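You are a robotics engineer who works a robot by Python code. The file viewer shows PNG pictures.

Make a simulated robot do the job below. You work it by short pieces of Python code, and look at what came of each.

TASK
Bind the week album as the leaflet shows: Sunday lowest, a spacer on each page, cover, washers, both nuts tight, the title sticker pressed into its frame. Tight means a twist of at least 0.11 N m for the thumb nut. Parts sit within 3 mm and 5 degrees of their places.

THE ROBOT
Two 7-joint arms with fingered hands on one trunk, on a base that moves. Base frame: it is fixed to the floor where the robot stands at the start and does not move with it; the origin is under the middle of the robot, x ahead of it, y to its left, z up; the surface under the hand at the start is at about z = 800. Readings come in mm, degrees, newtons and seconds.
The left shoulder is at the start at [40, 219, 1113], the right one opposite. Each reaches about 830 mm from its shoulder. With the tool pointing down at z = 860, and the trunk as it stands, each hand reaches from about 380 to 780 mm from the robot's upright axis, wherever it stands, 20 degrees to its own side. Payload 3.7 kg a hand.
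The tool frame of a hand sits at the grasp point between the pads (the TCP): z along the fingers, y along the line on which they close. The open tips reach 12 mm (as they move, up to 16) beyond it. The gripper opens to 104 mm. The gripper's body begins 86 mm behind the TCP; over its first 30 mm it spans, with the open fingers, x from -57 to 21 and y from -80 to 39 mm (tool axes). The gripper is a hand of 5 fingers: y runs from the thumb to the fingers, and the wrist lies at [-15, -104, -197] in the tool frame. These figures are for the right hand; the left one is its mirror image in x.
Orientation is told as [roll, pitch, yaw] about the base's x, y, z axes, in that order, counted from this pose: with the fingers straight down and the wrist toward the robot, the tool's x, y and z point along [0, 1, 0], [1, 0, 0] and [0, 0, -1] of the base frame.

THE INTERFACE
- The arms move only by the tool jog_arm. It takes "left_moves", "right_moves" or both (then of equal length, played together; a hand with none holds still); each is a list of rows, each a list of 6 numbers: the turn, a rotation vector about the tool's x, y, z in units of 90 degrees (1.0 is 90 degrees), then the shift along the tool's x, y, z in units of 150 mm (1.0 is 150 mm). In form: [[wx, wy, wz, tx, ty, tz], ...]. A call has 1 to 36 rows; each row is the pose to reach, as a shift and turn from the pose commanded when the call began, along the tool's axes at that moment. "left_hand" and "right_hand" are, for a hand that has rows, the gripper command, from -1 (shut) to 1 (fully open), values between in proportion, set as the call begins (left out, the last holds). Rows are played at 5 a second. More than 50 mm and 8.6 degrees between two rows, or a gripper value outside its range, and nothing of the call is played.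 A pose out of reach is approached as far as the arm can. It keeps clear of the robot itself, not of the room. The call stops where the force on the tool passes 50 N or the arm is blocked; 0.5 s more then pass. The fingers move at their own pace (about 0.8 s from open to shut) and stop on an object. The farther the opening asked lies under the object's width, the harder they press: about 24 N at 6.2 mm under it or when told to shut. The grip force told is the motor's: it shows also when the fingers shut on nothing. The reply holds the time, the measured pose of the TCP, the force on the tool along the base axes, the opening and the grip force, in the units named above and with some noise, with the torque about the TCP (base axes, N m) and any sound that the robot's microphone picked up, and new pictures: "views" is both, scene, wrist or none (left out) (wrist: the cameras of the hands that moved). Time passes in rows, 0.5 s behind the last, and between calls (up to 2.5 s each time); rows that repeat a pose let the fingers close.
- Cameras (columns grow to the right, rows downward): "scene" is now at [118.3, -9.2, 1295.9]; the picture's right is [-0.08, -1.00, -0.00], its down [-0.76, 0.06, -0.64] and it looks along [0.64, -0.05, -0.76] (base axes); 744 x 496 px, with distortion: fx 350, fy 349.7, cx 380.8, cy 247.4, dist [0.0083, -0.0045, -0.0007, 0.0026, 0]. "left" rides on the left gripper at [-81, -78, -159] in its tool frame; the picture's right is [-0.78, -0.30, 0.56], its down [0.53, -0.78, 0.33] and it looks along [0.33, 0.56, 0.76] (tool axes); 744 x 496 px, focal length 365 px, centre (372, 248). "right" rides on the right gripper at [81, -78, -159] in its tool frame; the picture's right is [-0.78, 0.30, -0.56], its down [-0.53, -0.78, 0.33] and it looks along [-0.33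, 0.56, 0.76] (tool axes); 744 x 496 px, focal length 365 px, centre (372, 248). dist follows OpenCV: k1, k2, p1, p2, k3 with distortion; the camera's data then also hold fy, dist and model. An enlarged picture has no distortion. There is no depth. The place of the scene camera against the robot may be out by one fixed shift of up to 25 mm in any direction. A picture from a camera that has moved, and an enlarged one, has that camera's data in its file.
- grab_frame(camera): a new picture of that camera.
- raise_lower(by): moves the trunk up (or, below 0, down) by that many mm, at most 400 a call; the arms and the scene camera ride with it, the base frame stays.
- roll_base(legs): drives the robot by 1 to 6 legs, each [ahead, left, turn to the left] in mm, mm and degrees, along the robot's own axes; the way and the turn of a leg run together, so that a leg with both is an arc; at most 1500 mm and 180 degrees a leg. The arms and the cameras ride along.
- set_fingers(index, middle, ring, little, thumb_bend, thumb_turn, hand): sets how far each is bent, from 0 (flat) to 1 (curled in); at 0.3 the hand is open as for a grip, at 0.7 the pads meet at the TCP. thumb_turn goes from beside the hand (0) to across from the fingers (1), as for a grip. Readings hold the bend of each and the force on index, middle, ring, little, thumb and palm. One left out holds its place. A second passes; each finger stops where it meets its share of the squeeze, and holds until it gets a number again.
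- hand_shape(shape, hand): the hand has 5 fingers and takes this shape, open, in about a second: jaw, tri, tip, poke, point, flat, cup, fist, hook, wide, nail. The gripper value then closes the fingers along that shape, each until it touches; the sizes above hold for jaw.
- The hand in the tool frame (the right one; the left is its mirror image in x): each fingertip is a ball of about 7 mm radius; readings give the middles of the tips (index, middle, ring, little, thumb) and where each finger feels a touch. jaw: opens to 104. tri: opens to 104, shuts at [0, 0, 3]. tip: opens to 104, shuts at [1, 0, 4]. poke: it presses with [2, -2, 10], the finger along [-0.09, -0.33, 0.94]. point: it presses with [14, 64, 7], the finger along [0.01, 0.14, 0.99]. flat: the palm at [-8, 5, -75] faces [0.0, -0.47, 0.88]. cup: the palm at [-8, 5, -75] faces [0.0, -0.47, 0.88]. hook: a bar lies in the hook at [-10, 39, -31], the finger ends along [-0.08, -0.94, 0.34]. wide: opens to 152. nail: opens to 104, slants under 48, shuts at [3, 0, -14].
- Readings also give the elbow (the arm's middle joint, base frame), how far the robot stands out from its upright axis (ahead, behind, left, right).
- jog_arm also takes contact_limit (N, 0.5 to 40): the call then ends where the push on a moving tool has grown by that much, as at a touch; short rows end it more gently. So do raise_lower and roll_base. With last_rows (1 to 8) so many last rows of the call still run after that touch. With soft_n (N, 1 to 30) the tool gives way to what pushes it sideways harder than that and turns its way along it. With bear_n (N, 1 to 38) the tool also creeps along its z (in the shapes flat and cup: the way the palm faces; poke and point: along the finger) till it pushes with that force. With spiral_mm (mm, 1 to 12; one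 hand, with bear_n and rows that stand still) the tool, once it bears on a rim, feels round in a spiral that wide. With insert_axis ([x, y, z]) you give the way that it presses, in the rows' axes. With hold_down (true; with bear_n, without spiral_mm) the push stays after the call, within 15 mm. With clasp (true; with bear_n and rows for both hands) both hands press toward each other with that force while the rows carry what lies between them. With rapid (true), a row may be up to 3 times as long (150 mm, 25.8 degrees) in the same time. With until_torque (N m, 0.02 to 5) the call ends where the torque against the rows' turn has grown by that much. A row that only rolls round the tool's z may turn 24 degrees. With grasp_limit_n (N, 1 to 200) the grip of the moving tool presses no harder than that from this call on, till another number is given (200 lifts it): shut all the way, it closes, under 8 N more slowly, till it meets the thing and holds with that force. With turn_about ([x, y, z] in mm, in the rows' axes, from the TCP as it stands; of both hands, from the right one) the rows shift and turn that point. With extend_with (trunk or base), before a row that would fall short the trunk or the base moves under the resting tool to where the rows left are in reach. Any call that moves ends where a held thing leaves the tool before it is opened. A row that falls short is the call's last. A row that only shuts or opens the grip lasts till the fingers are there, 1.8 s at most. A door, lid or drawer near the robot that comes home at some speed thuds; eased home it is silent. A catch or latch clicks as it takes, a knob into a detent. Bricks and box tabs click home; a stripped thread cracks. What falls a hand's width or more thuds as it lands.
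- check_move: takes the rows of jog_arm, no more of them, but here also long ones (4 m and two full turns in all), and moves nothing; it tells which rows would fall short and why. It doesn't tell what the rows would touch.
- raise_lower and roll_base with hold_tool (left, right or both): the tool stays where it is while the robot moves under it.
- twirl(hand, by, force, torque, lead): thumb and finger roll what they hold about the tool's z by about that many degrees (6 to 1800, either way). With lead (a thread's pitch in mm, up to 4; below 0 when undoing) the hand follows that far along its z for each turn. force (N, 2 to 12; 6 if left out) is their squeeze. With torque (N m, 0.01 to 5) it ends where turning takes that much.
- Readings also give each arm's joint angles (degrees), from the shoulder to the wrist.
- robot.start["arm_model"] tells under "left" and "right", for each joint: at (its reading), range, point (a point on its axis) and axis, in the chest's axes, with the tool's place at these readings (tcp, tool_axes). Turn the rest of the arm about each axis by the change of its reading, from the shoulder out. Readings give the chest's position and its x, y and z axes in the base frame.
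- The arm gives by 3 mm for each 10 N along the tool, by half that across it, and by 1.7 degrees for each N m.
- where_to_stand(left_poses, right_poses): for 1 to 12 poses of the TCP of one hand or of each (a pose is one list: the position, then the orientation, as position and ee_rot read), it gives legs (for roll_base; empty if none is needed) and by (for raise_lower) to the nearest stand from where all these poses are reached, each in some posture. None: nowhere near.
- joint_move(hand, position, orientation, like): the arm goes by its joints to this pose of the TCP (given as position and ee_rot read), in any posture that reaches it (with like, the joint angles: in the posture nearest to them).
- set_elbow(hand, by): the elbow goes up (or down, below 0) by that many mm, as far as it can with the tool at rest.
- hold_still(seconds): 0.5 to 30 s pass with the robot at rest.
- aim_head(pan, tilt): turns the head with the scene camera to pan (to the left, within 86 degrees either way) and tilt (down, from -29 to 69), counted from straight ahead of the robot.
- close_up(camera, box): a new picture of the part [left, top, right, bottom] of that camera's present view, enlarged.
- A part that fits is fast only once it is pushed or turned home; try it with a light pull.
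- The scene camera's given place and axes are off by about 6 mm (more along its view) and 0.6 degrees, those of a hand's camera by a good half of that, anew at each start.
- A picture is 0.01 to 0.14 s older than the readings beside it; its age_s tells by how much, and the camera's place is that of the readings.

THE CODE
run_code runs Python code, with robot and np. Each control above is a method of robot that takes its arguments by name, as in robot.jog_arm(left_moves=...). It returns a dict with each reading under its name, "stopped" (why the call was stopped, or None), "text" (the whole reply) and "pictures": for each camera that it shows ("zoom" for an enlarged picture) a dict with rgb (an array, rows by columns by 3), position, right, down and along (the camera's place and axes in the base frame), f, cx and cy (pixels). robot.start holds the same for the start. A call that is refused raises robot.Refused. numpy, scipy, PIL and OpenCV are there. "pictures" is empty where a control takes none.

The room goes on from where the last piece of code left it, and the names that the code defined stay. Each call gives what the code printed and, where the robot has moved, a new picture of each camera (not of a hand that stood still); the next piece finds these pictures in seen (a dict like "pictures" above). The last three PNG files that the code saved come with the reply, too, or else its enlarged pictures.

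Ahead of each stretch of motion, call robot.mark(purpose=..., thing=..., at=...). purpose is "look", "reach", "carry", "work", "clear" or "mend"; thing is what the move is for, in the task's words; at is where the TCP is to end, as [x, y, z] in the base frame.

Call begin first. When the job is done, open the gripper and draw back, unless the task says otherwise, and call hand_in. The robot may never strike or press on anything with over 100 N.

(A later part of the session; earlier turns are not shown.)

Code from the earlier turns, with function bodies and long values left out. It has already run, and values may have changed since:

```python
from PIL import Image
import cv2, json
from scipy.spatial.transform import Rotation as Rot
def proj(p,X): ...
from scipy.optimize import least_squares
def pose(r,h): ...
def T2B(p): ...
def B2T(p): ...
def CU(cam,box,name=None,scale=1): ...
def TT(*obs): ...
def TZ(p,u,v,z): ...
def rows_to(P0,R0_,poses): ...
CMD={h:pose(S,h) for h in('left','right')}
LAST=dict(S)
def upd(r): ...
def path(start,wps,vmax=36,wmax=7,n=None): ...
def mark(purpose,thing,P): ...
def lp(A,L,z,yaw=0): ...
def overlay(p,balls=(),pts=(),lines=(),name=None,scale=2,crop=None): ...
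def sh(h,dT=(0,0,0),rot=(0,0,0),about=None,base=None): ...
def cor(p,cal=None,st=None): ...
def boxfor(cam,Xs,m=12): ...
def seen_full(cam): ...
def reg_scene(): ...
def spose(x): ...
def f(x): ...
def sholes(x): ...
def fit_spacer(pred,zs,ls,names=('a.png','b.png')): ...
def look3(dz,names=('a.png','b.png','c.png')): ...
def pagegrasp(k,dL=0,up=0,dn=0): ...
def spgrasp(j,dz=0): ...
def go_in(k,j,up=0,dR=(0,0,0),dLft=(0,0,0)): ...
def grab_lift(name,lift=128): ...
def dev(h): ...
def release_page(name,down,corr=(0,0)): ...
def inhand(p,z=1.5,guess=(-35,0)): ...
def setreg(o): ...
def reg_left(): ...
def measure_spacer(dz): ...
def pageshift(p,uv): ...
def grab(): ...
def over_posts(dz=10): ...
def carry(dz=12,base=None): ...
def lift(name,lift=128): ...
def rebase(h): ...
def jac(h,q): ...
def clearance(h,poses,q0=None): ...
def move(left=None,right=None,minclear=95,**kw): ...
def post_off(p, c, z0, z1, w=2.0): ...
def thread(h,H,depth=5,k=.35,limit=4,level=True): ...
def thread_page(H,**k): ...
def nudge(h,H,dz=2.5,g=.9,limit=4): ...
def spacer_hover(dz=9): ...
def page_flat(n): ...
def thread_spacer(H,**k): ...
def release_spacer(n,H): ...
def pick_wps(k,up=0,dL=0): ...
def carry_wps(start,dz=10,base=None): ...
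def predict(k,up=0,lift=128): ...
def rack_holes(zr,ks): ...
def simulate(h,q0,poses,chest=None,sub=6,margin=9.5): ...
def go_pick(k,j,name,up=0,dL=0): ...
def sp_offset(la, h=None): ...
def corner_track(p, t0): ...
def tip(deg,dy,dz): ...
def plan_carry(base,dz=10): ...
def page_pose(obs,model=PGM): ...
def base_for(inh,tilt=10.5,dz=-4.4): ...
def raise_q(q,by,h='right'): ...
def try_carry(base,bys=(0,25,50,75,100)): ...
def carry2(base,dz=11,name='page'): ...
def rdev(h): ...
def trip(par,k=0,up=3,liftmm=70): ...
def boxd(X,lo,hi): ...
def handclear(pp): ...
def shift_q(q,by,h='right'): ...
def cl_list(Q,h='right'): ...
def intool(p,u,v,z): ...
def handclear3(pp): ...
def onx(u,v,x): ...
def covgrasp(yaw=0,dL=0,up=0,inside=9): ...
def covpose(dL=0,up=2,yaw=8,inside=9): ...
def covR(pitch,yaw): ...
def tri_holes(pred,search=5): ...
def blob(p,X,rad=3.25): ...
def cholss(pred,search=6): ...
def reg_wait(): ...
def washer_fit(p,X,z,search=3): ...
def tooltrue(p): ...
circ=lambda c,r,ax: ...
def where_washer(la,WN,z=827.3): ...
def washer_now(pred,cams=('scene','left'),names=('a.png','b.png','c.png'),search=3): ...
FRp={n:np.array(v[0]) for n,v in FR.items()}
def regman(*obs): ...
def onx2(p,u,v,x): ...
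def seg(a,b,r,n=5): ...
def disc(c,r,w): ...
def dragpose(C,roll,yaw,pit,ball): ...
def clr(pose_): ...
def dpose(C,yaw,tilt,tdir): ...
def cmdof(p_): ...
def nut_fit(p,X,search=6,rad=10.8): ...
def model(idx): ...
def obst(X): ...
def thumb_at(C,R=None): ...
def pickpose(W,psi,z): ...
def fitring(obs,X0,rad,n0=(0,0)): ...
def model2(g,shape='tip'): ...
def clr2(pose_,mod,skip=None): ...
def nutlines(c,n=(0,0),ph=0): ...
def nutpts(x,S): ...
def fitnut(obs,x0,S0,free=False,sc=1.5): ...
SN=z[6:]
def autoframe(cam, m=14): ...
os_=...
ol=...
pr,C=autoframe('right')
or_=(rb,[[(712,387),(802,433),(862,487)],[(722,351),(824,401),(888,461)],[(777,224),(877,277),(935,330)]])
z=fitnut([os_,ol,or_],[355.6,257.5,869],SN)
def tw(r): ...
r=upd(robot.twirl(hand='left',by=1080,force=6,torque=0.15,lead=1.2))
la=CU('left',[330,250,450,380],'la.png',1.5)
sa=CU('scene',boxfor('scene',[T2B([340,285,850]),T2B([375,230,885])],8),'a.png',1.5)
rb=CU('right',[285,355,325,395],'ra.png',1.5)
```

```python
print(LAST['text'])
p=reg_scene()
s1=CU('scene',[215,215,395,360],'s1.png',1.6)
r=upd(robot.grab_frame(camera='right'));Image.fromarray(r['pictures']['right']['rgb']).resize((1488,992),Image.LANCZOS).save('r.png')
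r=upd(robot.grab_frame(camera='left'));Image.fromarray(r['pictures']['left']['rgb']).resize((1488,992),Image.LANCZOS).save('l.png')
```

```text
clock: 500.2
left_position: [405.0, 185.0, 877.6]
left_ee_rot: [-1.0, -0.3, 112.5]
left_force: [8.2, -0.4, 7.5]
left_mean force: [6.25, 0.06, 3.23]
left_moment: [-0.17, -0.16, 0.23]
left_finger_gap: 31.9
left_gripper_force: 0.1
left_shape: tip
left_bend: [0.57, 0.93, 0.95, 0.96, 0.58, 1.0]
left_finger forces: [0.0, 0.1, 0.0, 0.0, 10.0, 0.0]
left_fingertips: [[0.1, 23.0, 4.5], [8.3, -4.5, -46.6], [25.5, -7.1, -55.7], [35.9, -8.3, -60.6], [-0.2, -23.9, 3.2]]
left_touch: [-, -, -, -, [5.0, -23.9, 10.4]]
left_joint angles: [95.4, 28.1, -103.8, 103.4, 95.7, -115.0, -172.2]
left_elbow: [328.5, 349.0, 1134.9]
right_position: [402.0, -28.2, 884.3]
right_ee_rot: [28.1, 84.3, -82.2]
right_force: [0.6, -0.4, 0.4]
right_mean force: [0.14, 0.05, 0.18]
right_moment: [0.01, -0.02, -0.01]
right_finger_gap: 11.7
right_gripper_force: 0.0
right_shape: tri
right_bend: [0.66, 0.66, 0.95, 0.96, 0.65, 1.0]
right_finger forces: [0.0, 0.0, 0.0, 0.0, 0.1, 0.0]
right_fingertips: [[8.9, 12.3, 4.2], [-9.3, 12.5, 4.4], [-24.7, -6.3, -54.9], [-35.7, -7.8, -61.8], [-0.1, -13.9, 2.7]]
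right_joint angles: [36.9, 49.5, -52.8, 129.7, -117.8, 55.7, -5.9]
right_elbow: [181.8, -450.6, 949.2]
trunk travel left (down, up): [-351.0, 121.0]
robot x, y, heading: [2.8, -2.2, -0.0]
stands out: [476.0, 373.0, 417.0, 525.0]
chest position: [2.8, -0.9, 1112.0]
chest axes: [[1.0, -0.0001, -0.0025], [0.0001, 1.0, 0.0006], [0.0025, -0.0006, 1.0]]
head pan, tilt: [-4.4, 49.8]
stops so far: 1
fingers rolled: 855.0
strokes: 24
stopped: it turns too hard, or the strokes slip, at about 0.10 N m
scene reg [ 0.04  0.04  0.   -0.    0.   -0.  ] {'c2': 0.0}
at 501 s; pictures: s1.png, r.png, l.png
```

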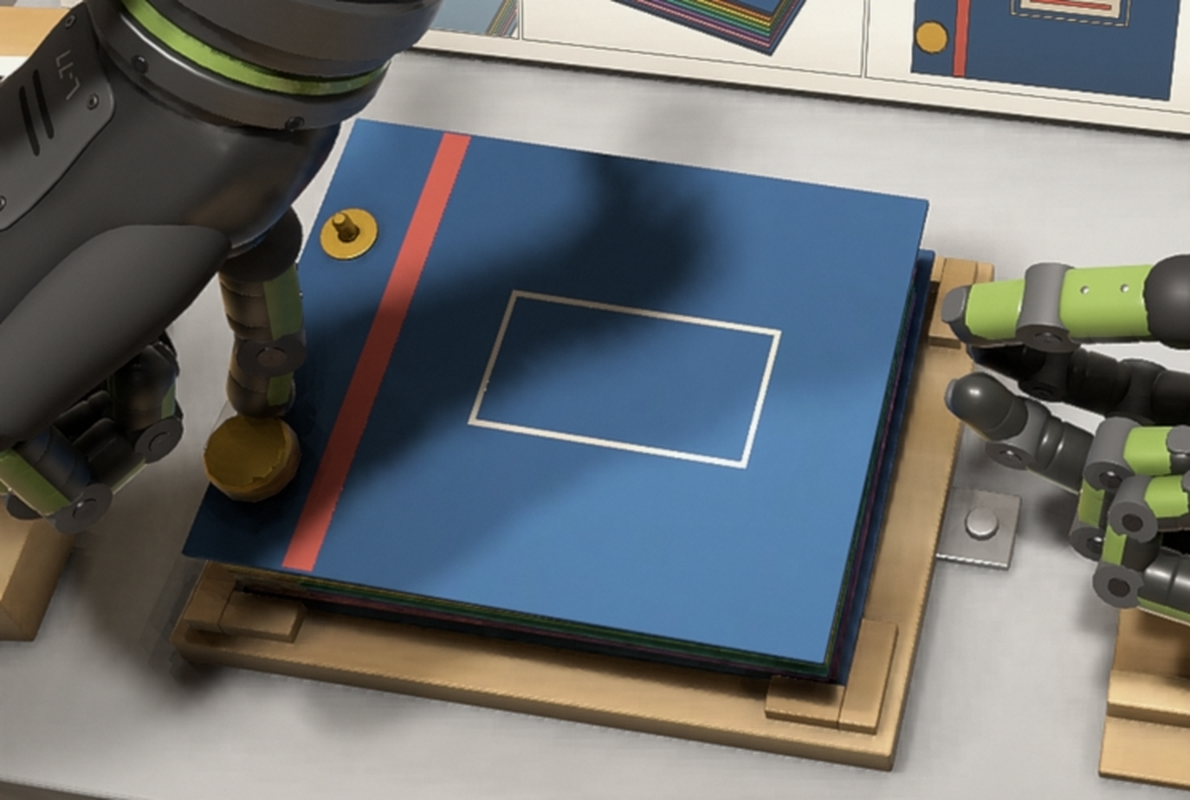

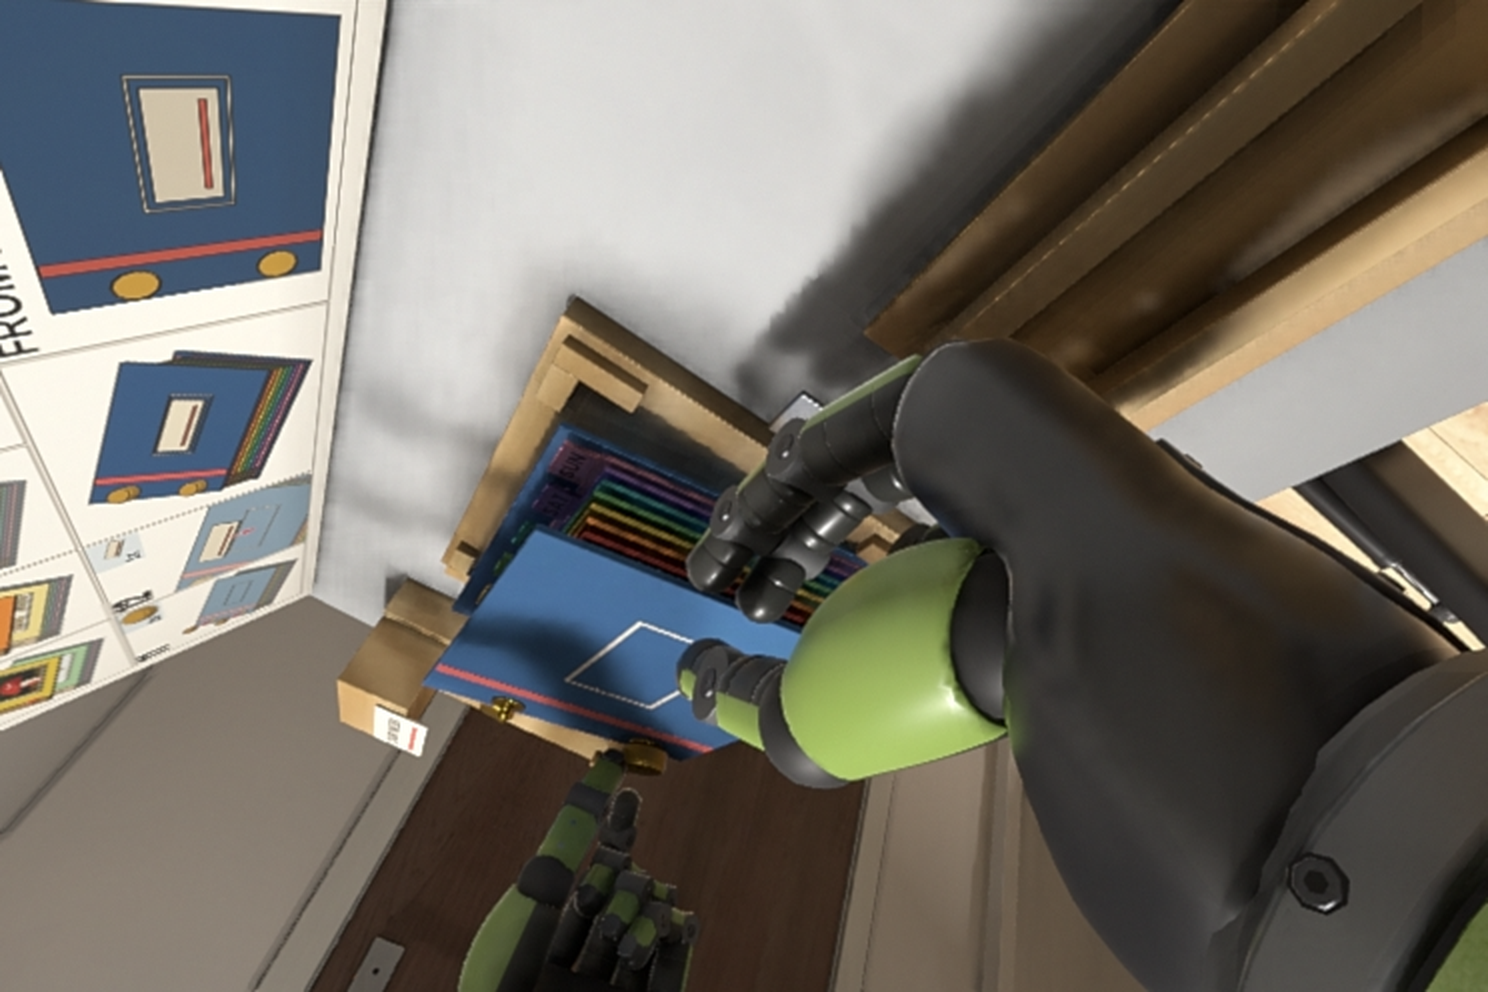

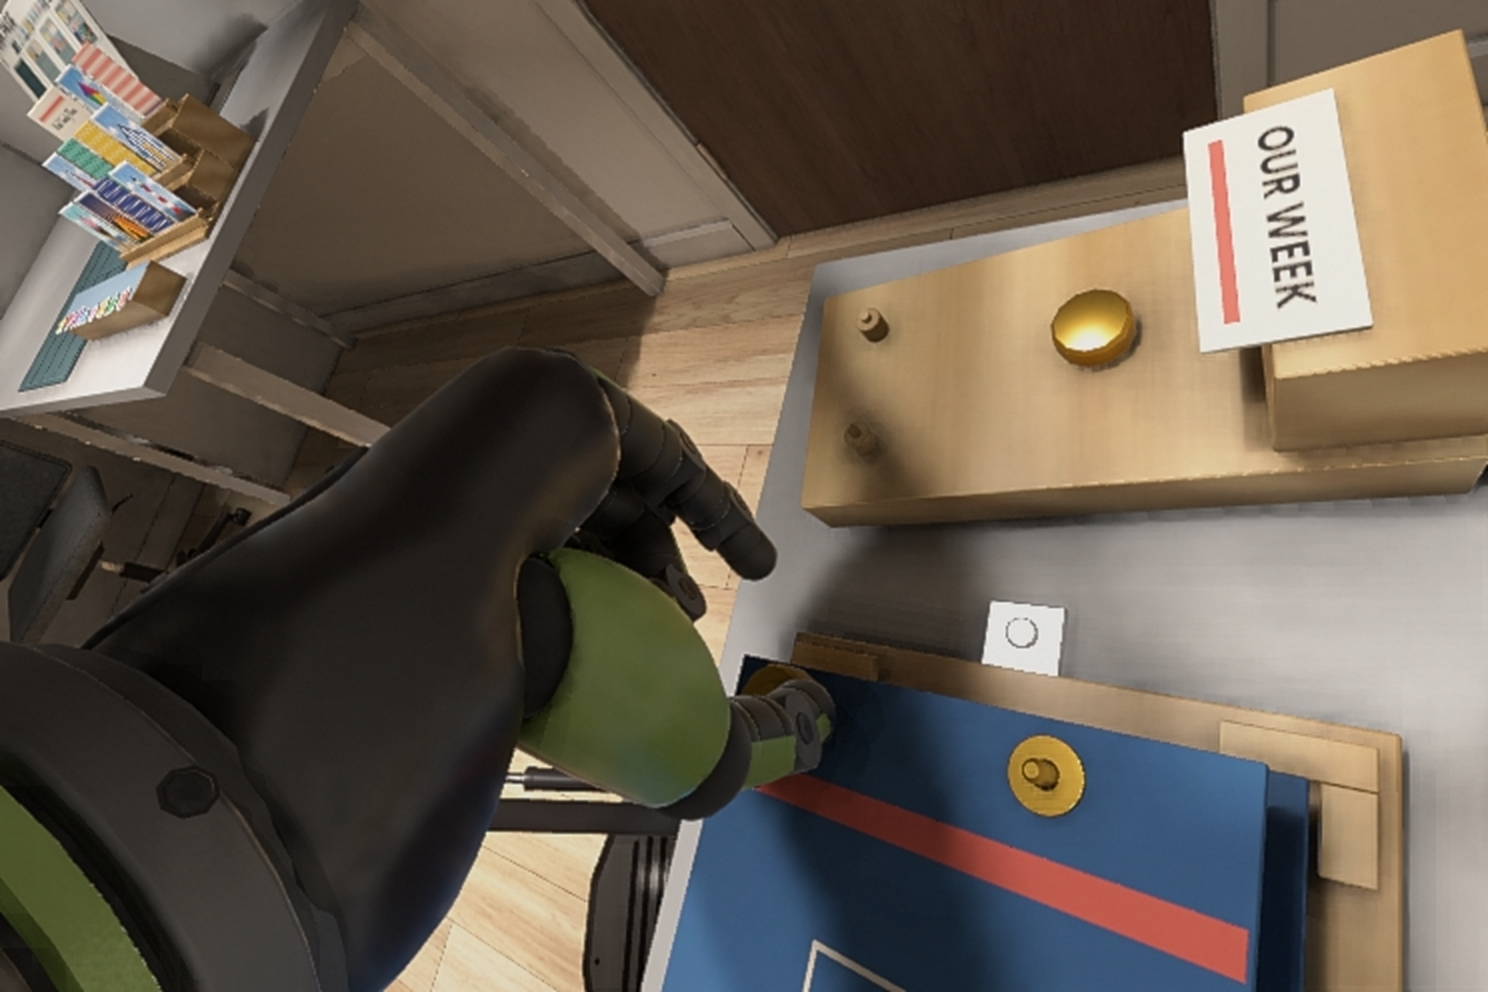

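```python
for j in robot.start['arm_model']['left']['joints'] if isinstance(robot.start['arm_model']['left'],dict) and 'joints' in robot.start['arm_model']['left'] else [robot.start['arm_model']['left']]: print(j)
P,R=pose(LAST,'left');print(B2T(P),R)
print('thumb ball',B2T(P+R@np.array(LAST['left_fingertips'][4])),'touch',B2T(P+R@np.array(LAST['left_touch'][4])),'index',B2T(P+R@np.array(LAST['left_fingertips'][0])))
for d in ([0,0,0],[15,0,0],[15,0,15],[0,0,20]):
    rows=rows_to(P,R,[(P+T2B(d),R)]);print(d,robot.check_move(left_moves=rows)['text'])
# pose of the cover from the scene picture
uv=np.array([(513,290),(781,330),(747,468),(468,424),(183,555),(357,119),(928,200),(828,662)])/1.6
Xc=[FRp[n] for n in('fTL','fTR','fBR','fBL')]
print([ (k,v) for k,v in FRp.items()])
def f(x):
    Rr=Rot.from_rotvec(np.radians(x[3:]));c=np.array([396.2,167.7,853.3])
    return (proj(cor(s1),np.array([T2B(v) for v in Rr.apply(np.array(Xc)-c)+c+x[:3]]))-uv[:4]).ravel()
s=least_squares(f,[-8,0,10,0,-10,0]);print(s.x,s.fun)
```

```text
{'at': [103.99, 20.0, -60.57, 98.17, 70.02, -112.62, 68.51], 'range': [[-66.0, 170.0], [-23.0, 147.0], [-147.0, 147.0], [2.0, 144.0], [-164.0, 164.0], [-115.0, 115.0], [-172.0, 172.0]], 'point': [[38.7, 152.1, 0.4], [38.7, 220.6, 0.3], [125.4, 253.2, 22.0], [331.2, 312.9, 83.6], [353.3, 236.9, 137.7], [360.9, 66.1, 239.7], [394.1, 66.0, 195.8]], 'axis': [[0.0, -1.0, 0.0013], [-0.243, 0.0013, 0.97], [-0.9115, -0.3423, -0.2279], [0.3746, -0.4628, -0.8034], [-0.0383, 0.858, -0.5122], [-0.7426, -0.3674, -0.56], [-0.6025, 0.0012, 0.7981]], 'slides': [False, False, False, False, False, False, False], 'tcp': [465.6, 50.8, 42.5], 'tool_axes': [[-0.0001, 1.0, -0.0016], [1.0, 0.0001, 0.0009], [0.0009, -0.0016, -1.0]]}
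[349.66 275.66 877.6 ] [[-0.92 -0.38  0.01]
 [-0.38  0.92  0.01]
 [-0.02  0.01 -1.  ]]
thumb ball [363.97 256.53 874.28] touch [359.86 253.57 866.99] index [336.05 294.22 873.22]
[0, 0, 0] every row is in reach
left fingertips at the last pose, as now bent (base frame): [[391.0, 207.0, 870.0], [394.0, 178.0, 921.0], [379.0, 169.0, 929.0], [369.0, 164.0, 935.0], [408.0, 164.0, 871.0]]
[15, 0, 0] left hand would fall short: row 1 (row 1: joint 6, 7 at its end (1 is at the shoulder); short by 14.0 mm and 0.0 degrees; another posture of the arm reaches the last pose; with extend_with the robot looks for a place from which the rows are in reach)
left fingertips at the last pose, as now bent (base frame): [[406.0, 203.0, 870.0], [408.0, 175.0, 921.0], [394.0, 165.0, 929.0], [384.0, 160.0, 934.0], [422.0, 160.0, 871.0]]
[15, 0, 15] left hand would fall short: row 1 (row 1: joint 6, 7 at its end (1 is at the shoulder); short by 18.0 mm and 0.0 degrees; another posture of the arm reaches the last pose; with extend_with the robot looks for a place from which the rows are in reach)
left fingertips at the last pose, as now bent (base frame): [[406.0, 203.0, 885.0], [408.0, 175.0, 936.0], [394.0, 165.0, 944.0], [384.0, 160.0, 950.0], [422.0, 160.0, 886.0]]
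[0, 0, 20] every row is in reach
left fingertips at the last pose, as now bent (base frame): [[391.0, 207.0, 890.0], [394.0, 178.0, 941.0], [379.0, 169.0, 949.0], [369.0, 164.0, 955.0], [408.0, 164.0, 891.0]]
[('fTL', array([416.43, 205.82, 853.73])), ('fTR', array([416.12, 129.46, 853.87])), ('fBR', array([376.04, 129.64, 853.54])), ('fBL', array([376.33, 205.94, 853.53])), ('BL', array([330.67, 268.51, 852.51])), ('BR', array([329.54,  98.58, 853.44])), ('TR', array([462.27,  98.08, 853.07])), ('PN', array([355.68, 257.15, 862.47])), ('PF', array([425.71, 256.75, 862.47]))]
[ -9.83   0.43   9.66   0.33 -10.1   -0.71] [-0.27  0.    0.3   0.06 -0.25 -0.08  0.22  0.01]
at 501 s; pictures: scene
```

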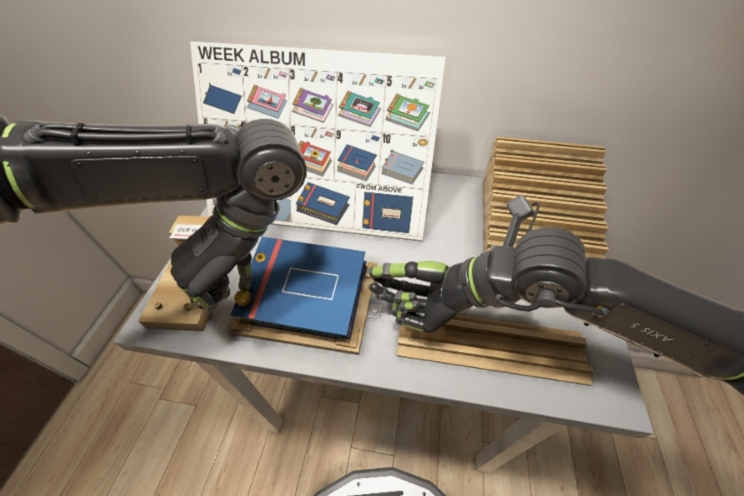

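```python
P,R=pose(LAST,'left');CMD['left']=(P,R)
tb=P+R@np.array(LAST['left_fingertips'][4])
def ease(rot,n=10):
    out=[]
    for f in np.linspace(0,1,n+1)[1:]:
        a=np.radians(10.1*f);d=np.array([30*np.cos(a)+55*np.sin(a)-30,0,-30*np.sin(a)+55*np.cos(a)-55])
        out.append(sh('left',d+[0,0,1.5*f],rot=(0,0,-rot*min(1,f*1.15)),about=tb))
    return out
for rot in (4,8,12,20):
    ps=ease(rot);last=ps[-1]
    ps+= [sh('left',(2,0,2),rot=(0,0,-2),about=tb,base=last),sh('left',(3,0,8),rot=(0,0,-5),about=tb,base=last)]
    print(rot,robot.check_move(left_moves=rows_to(P,R,ps))['text'])
```

```text
4 left hand would fall short: row 4, 5, 6, 7, 8, 9, 10, 11, 12 (row 4: joint 6, 7 at its end (1 is at the shoulder); short by 5.0 mm and 2.0 degrees; another posture of the arm reaches the last pose; with extend_with the robot looks for a place from which the rows are in reach)
left fingertips at the last pose, as now bent (base frame): [[410.0, 205.0, 874.0], [408.0, 177.0, 924.0], [392.0, 170.0, 932.0], [381.0, 166.0, 938.0], [419.0, 160.0, 874.0]]
8 left hand would fall short: row 2, 3, 4, 5, 6, 7, 8, 9, 10, 11, 12 (row 2: joint 6, 7 at its end (1 is at the shoulder); short by 3.0 mm and 1.0 degrees; another posture of the arm reaches the last pose; with extend_with the robot looks for a place from which the rows are in reach)
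left fingertips at the last pose, as now bent (base frame): [[413.0, 206.0, 874.0], [409.0, 178.0, 924.0], [393.0, 172.0, 932.0], [382.0, 169.0, 938.0], [419.0, 160.0, 874.0]]
12 left hand would fall short: row 2, 3, 4, 5, 6, 7, 8, 9, 10, 11, 12 (row 2: joint 6, 7 at its end (1 is at the shoulder); short by 3.0 mm and 3.0 degrees; another posture of the arm reaches the last pose; with extend_with the robot looks for a place from which the rows are in reach)
left fingertips at the last pose, as now bent (base frame): [[416.0, 206.0, 874.0], [410.0, 178.0, 924.0], [394.0, 174.0, 932.0], [383.0, 172.0, 938.0], [419.0, 161.0, 874.0]]
20 left hand would fall short: row 2, 3, 4, 5, 6, 7, 8, 9, 10, 11, 12 (row 2: joint 6, 7 at its end (1 is at the shoulder); short by 4.0 mm and 4.0 degrees; another posture of the arm reaches the last pose; with extend_with the robot looks for a place from which the rows are in reach)
left fingertips at the last pose, as now bent (base frame): [[423.0, 207.0, 873.0], [413.0, 180.0, 924.0], [396.0, 178.0, 932.0], [385.0, 177.0, 938.0], [420.0, 161.0, 874.0]]
at 501 s; pictures: scene
```

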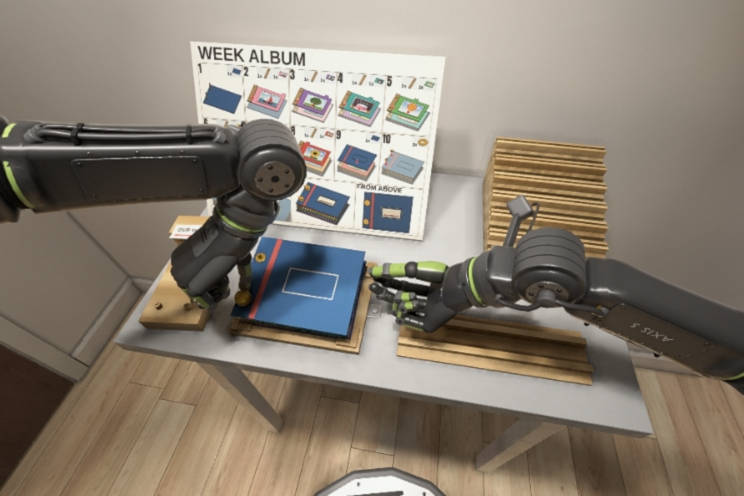

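```python
for rot in (-4,-8,-12,-20,-30):
    ps=ease(rot);last=ps[-1]
    ps+= [sh('left',(2,0,2),rot=(0,0,2),about=tb,base=last),sh('left',(3,0,8),rot=(0,0,5),about=tb,base=last)]
    print(rot,robot.check_move(left_moves=rows_to(P,R,ps))['text'])
    c,Q,E=clearance('left',ps);print(np.round(Q[[0,4,9,-1]]))
```

```text
-4 every row is in reach
left fingertips at the last pose, as now bent (base frame): [[397.0, 201.0, 874.0], [404.0, 173.0, 924.0], [390.0, 162.0, 932.0], [382.0, 155.0, 938.0], [420.0, 161.0, 874.0]]
[[  95.   28. -104.  102.   96. -115. -172.]
 [  95.   27. -104.  101.   96. -115. -172.]
 [  94.   27. -104.   99.   97. -115. -171.]
 [  96.   26. -104.   97.  100. -115. -168.]]
-8 every row is in reach
left fingertips at the last pose, as now bent (base frame): [[394.0, 200.0, 874.0], [403.0, 172.0, 924.0], [391.0, 160.0, 932.0], [382.0, 153.0, 938.0], [420.0, 161.0, 874.0]]
[[  95.   28. -104.  102.   96. -115. -172.]
 [  95.   27. -104.  100.   98. -115. -170.]
 [  94.   27. -103.   98.   99. -115. -168.]
 [  95.   26. -103.   96.  102. -115. -165.]]
-12 every row is in reach
left fingertips at the last pose, as now bent (base frame): [[391.0, 198.0, 874.0], [402.0, 171.0, 924.0], [391.0, 158.0, 932.0], [383.0, 150.0, 938.0], [420.0, 161.0, 874.0]]
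[[  95.   28. -104.  102.   96. -115. -172.]
 [  95.   27. -104.   99.   99. -115. -168.]
 [  94.   27. -103.   96.  100. -115. -165.]
 [  95.   26. -103.   94.  104. -115. -162.]]
-20 every row is in reach
left fingertips at the last pose, as now bent (base frame): [[387.0, 193.0, 874.0], [401.0, 168.0, 924.0], [392.0, 153.0, 932.0], [385.0, 145.0, 938.0], [420.0, 161.0, 874.0]]
[[  95.   28. -104.  102.   97. -115. -171.]
 [  94.   27. -103.   98.  101. -115. -165.]
 [  93.   27. -103.   94.  104. -114. -159.]
 [  94.   27. -102.   92.  107. -114. -156.]]
-30 every row is in reach
left fingertips at the last pose, as now bent (base frame): [[382.0, 187.0, 874.0], [400.0, 164.0, 924.0], [393.0, 148.0, 932.0], [388.0, 138.0, 938.0], [420.0, 161.0, 874.0]]
[[  95.   28. -104.  101.   97. -115. -170.]
 [  94.   27. -103.   96.  103. -115. -160.]
 [  93.   27. -102.   92.  109. -113. -151.]
 [  93.   27. -101.   90.  111. -113. -148.]]
at 501 s; pictures: scene
```

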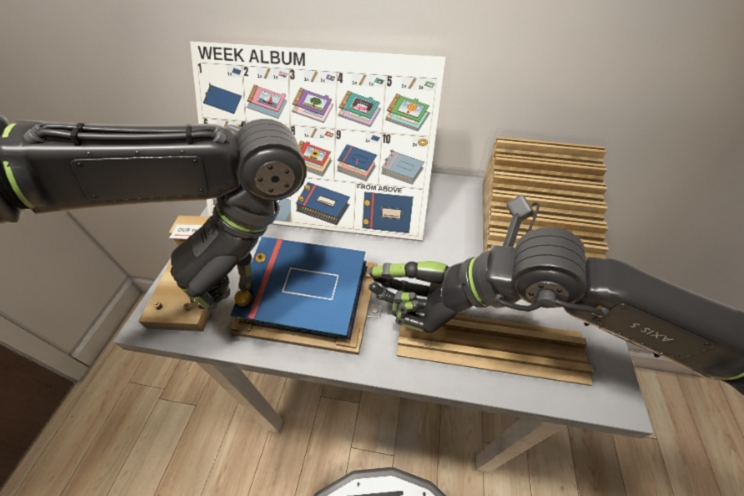

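```python
ps=[sh('left',(13*f,0,-3.5*f),rot=(0,0,13*min(1,f*1.2)),about=tb) for f in np.linspace(0,1,14)[1:]]
print(robot.check_move(left_moves=rows_to(P,R,ps))['text'])
mark('mend','album',ps[-1][0])
r=move(left=ps,raw=True)
print([l for l in r['text'].split('\n') if 'sound' in l or 'heard' in l])
s1=CU('scene',[215,215,395,360],'s1.png',1.6)
ra=CU('right',[200,130,440,400],'ra.png',1.6)
```

```text
every row is in reach
left fingertips at the last pose, as now bent (base frame): [[395.0, 199.0, 867.0], [403.0, 171.0, 917.0], [391.0, 159.0, 925.0], [383.0, 152.0, 931.0], [420.0, 160.0, 867.0]]
t 503.8 stopped None chest [1.8, -1.3, 1112.9]
left T [355.26 271.26 872.6 ] err [-3.46 -0.69 -1.5 ] [-0.16  0.27 -0.5 ] F [2.84 0.59 3.3 ] M [-0.04 -0.02  0.03] gap 30.9 gf 0.1 [0.1, 0.1, 0.0, 0.1, 3.8, 0.0]
   q [101.7, 24.4, -113.6, 96.4, 106.8, -107.0, -166.8] elb [ 242.  402. 1166.] tips [[0.1, 23.0, 4.5], [8.3, -4.5, -46.6], [25.5, -7.1, -55.7], [35.9, -8.3, -60.6], [2.2, -20.5, 3.3]]
  >> left_touch: [-, -, -, -, [4.2, -20.6, 8.4]]
[]
at 504 s; pictures: scene, left, s1.png, ra.png
```

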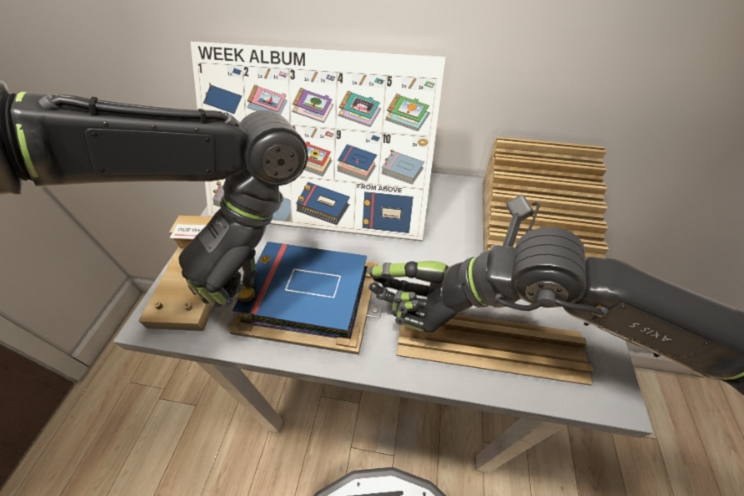

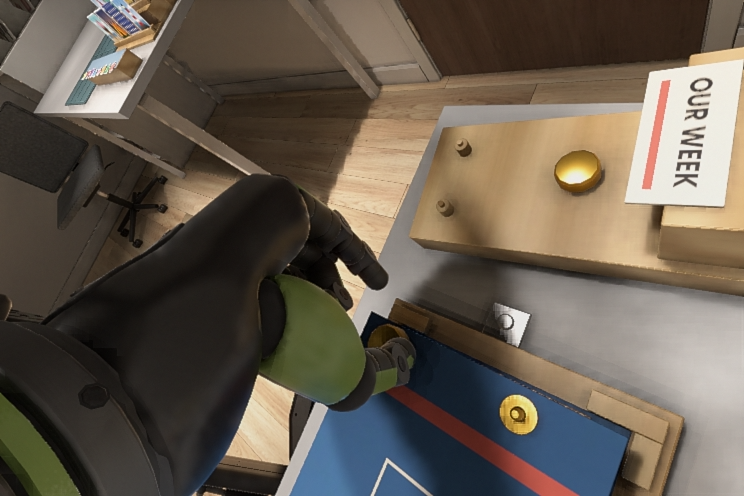

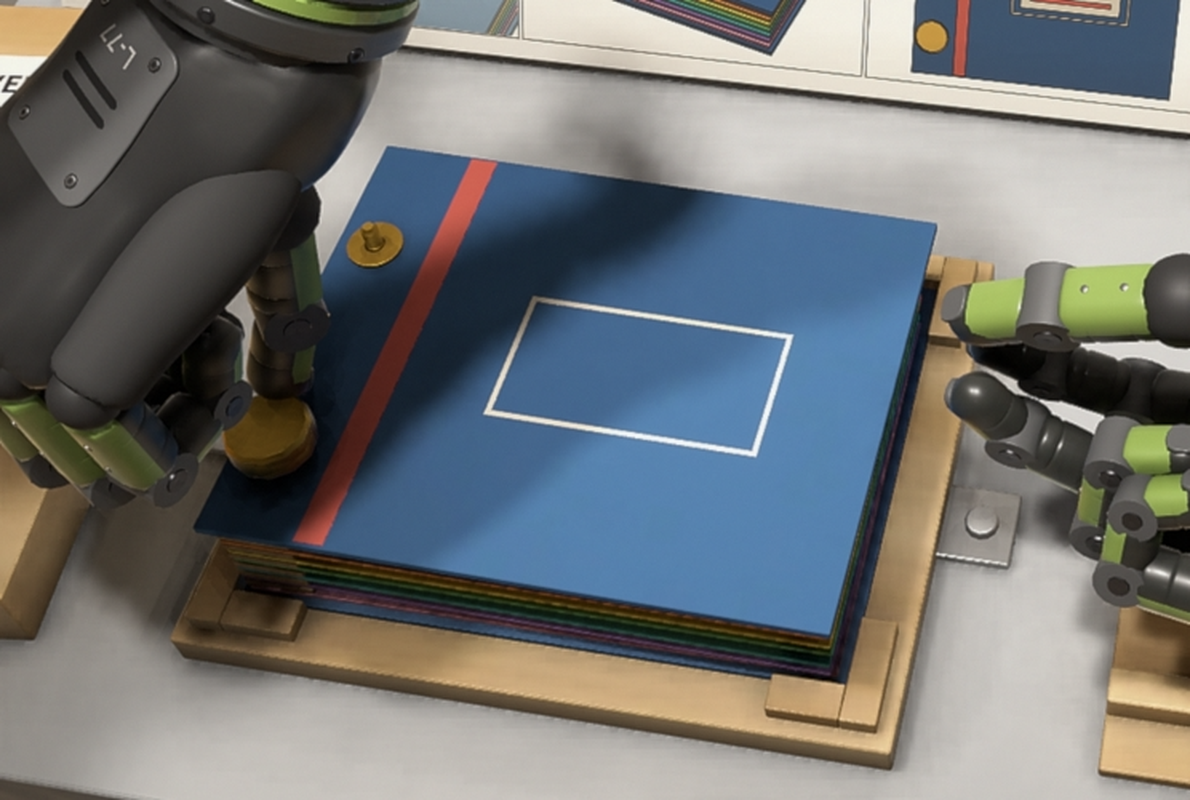

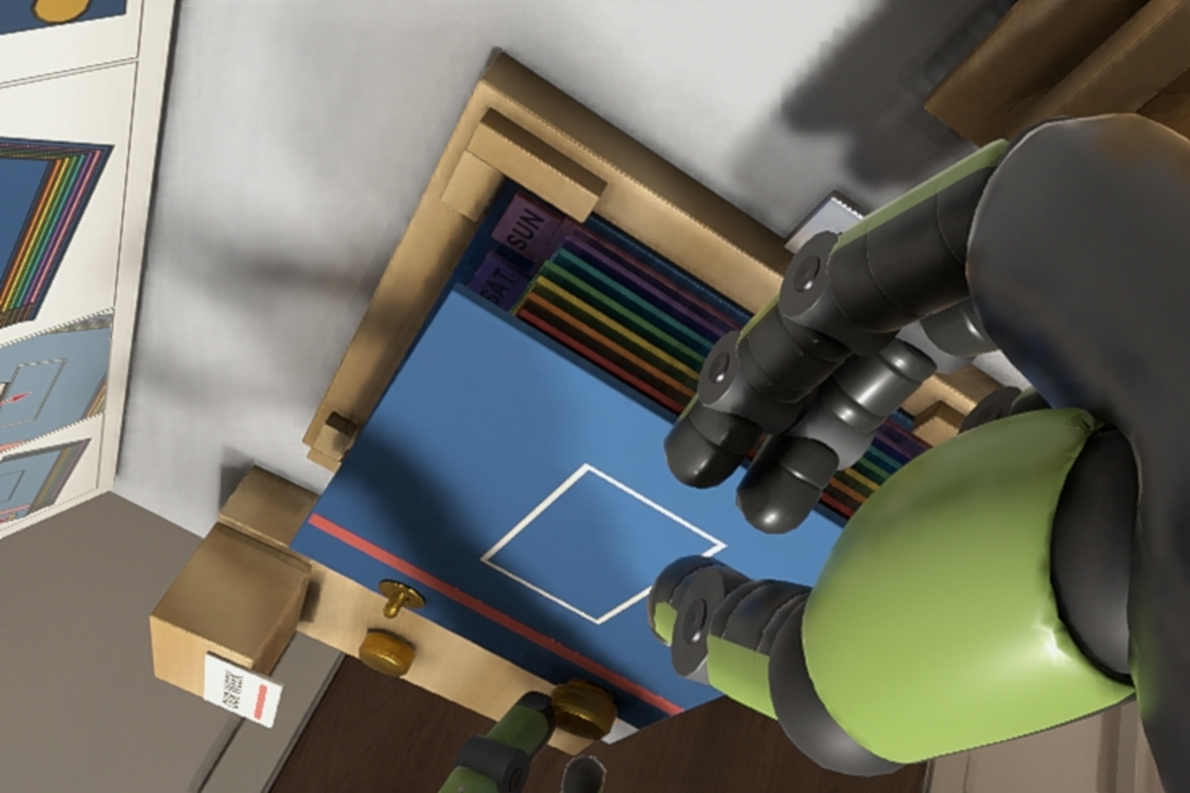

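```python
def psi_of(R):
    y=B2T(R[:,1]);return np.degrees(np.arctan2(y[0],-y[1]))
print(psi_of(CMD['left'][1]))
p0=psi_of(CMD['left'][1])
wps=[sh('left',(4,0,6),rot=(0,0,3),about=tb),lp(361,269,897,p0+14),lp(357,260,899,p0+80),lp(355,257,893,p0+140),lp(355,257,888,40)]
pp=path(CMD['left'],wps,36,8)
print(len(pp),robot.check_move(left_moves=rows_to(*CMD['left'],pp))['text'])
c,Q,E=clearance('left',pp);print(c);print(np.round(Q[::3]))
print([np.round(B2T(p_[0])) for p_ in pp[:5]])
```

```text
-130.8
23 every row is in reach
left fingertips at the last pose, as now bent (base frame): [[411.0, 145.0, 880.0], [407.0, 173.0, 932.0], [421.0, 183.0, 939.0], [430.0, 189.0, 945.0], [392.0, 186.0, 883.0]]
302.8278923496341
[[ 103.   23. -114.   93.  110. -107. -166.]
 [ 104.   25. -114.   87.  122. -106. -151.]
 [ 103.   29. -114.   85.  130. -100. -135.]
 [ 104.   35. -115.   86.  137.  -91. -117.]
 [ 106.   42. -116.   92.  139.  -78. -100.]
 [ 109.   49. -120.  101.  138.  -62.  -81.]
 [ 115.   55. -127.  111.  130.  -45.  -57.]
 [ 123.   56. -137.  120.  112.  -30.  -22.]]
[array([362., 271., 881.]), array([361., 270., 893.]), array([361., 268., 897.]), array([360., 267., 898.]), array([360., 266., 898.])]
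at 504 s; pictures: scene
```

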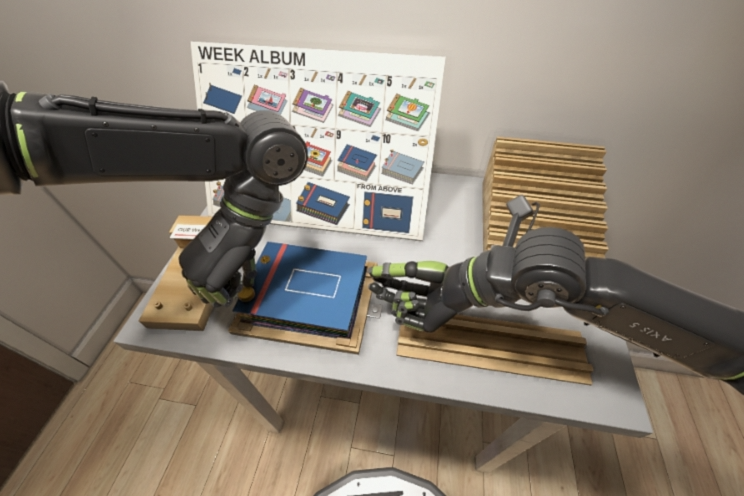

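```python
pre=[sh('left',(2,0,1),rot=(0,0,1),about=tb),sh('left',(4.5,0,3.5),rot=(0,0,2.5),about=tb)]
wps=[sh('left',(5,0,12),rot=(0,0,5),about=tb),lp(361,269,897,p0+16),lp(357,260,899,p0+80),lp(355,257,893,p0+140),lp(355,257,888,40)]
pp=pre+path(pre[-1],wps,36,8)
print(robot.check_move(left_moves=rows_to(*CMD['left'],pp))['text'])
mark('mend','thumb nut',pp[-1][0])
r=move(left=pp,raw=True,lg=36,grasp_limit_n=30)
p=reg_scene()
s1=CU('scene',[215,215,395,360],'s1.png',1.6)
la=CU('left',[340,250,480,380],'la.png',1.5)
rb=CU('right',[285,350,325,390],'ra.png',1.5)
```

```text
every row is in reach
left fingertips at the last pose, as now bent (base frame): [[411.0, 145.0, 880.0], [407.0, 173.0, 932.0], [421.0, 183.0, 939.0], [430.0, 189.0, 945.0], [392.0, 186.0, 883.0]]
t 509.5 stopped None chest [1.2, 1.1, 1115.1]
left T [351.69 256.8  884.4 ] err [-3.31 -0.2  -3.6 ] [-0.24  0.45 -0.5 ] F [ 0.44 -0.1   0.2 ] M [0.01 0.   0.01] gap 35.5 gf 0.1 [0.0, 0.0, 0.0, 0.0, 0.1, 0.1]
   q [111.3, 61.4, -122.3, 121.2, 99.9, -37.1, -12.2] elb [  77.  523. 1163.] tips [[-0.8, 25.3, 4.2], [8.2, -2.4, -47.6], [25.5, -7.1, -55.7], [35.9, -8.3, -60.6], [0.2, -25.7, 3.1]]
scene reg [ 0.03  0.09 -0.02 -0.01  0.   -0.  ] {'c1': 1.1, 'c2': 0.1, 'c3': 0.3, 'jNL': 0.4}
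at 510 s; pictures: scene, left, s1.png, la.png, ra.png
```

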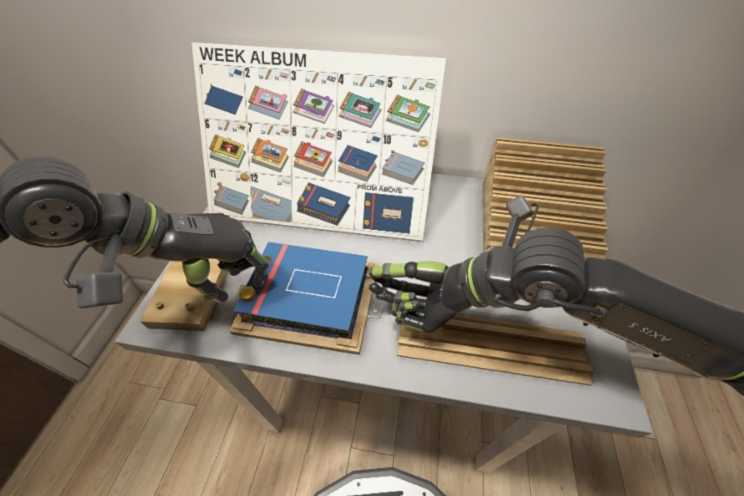

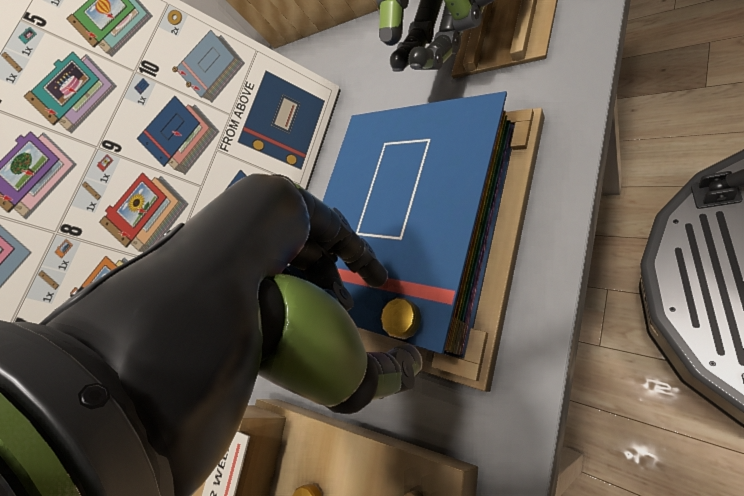

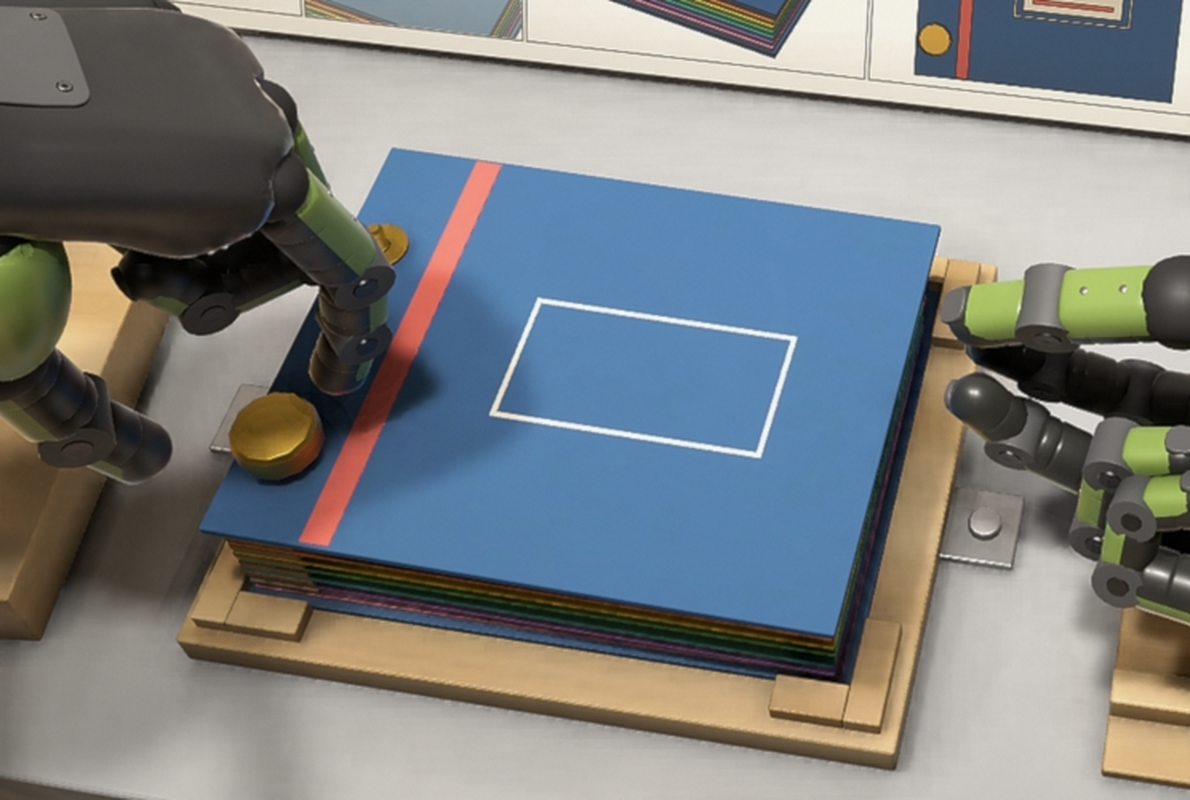

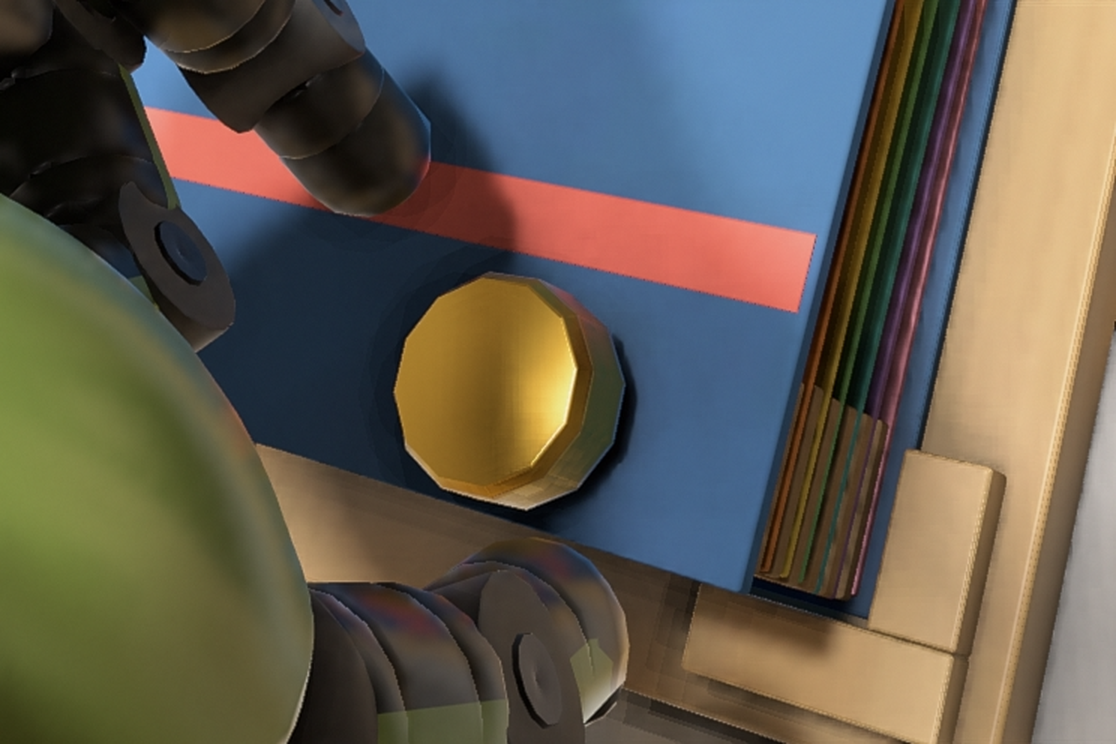

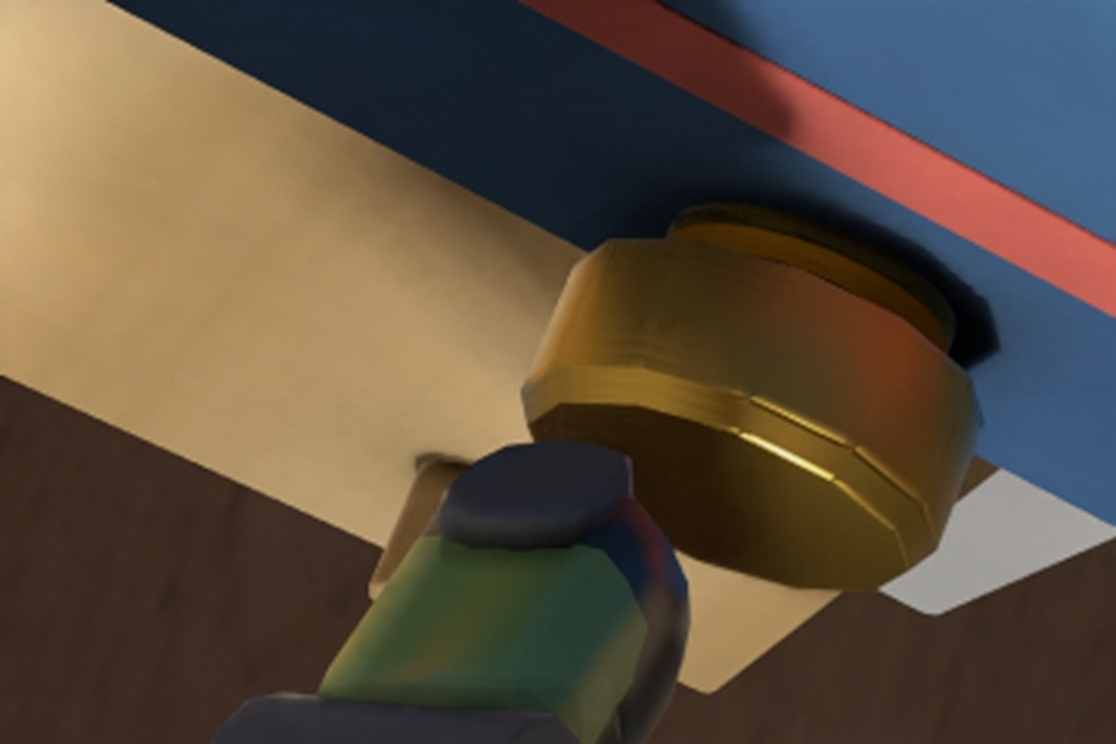

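```python
def framecorners(cam,m=14,X=None):
    names=['fTL','fTR','fBR','fBL'];X=X or [T2B(FRp[n]) for n in names]
    p_=CU(cam,boxfor(cam,X,m));q=cor(p_);g=p_['rgb'].astype(np.float32).min(2);g=cv2.GaussianBlur(g,(0,0),.8)
    U=proj(q,np.array(X));ctr=U.mean(0);Ls=[]
    for i in range(4):
        a,b=U[i],U[(i+1)%4];t=(b-a)/np.linalg.norm(b-a);n=np.array([t[1],-t[0]]);n*=np.sign(n@((a+b)/2-ctr));pts=[]
        for f in np.linspace(.15,.85,25):
            s=np.arange(-30,30,.25);P=(a+(b-a)*f+s[:,None]*n-.5).astype(np.float32)
            v=cv2.remap(g,P[None,:,0],P[None,:,1],cv2.INTER_LINEAR)[0];k=v.argmax()
            if v[k]-np.median(v)<35: continue
            half=(v[k]+np.median(v[k:]))/2;j=k+np.argmax(v[k:]<half);pts.append(a+(b-a)*f+s[j]*n)
        pts=np.array(pts,np.float32);vx,vy,x0,y0=cv2.fitLine(pts,cv2.DIST_HUBER,.5,.01,.01).ravel();Ls.append(np.cross([x0,y0,1],[x0+vx,y0+vy,1]))
    C=[np.cross(Ls[i-1],Ls[i]) for i in range(4)];return p_,[c[:2]/c[2] for c in C]
FS={c:framecorners(c) for c in('scene','left','right')}
for i,n in enumerate(['fTL','fTR','fBR','fBL']):
    print(n,FRp[n],'| 3cam',*TT(*[(FS[c][0],*FS[c][1][i]) for c in FS]),'| scene@z',TZ(FS['scene'][0],*FS['scene'][1][i],FRp[n][2]))
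for n,uv in (('BL',(201,531)),('TR',(940,226)),('BR',(838,636))):
    print(n,FRp[n],TZ(s1,uv[0]/1.6,uv[1]/1.6,FRp[n][2]))
sa=CU('scene',boxfor('scene',[T2B([340,285,850]),T2B([375,230,885])],8),'a.png',1.5)
s2=CU('scene',[222,295,282,340],'s2.png',1.5)
s3=CU('scene',[325,315,385,360],'s3.png',1.5)
```

```text
fTL [416.43 205.82 853.73] | 3cam [414.62 205.63 853.28] [0.22 1.26 1.06] | scene@z [414.12 205.26 853.73]
fTR [416.12 129.46 853.87] | 3cam [413.05 129.22 853.13] [0.11 1.34 1.23] | scene@z [412.45 128.95 853.87]
fBR [376.04 129.64 853.54] | 3cam [375.4  130.28 851.44] [1.48 1.07 1.7 ] | scene@z [372.51 129.87 853.54]
fBL [376.33 205.94 853.53] | 3cam [373.46 206.15 853.85] [0.33 1.88 2.13] | scene@z [374.01 206.25 853.53]
BL [330.67 268.51 852.51] [328.76 269.19 852.51]
TR [462.27  98.08 853.07] [458.26  96.96 853.07]
BR [329.54  98.58 853.44] [325.37  98.54 853.44]
at 510 s; pictures: a.png, s2.png, s3.png
```

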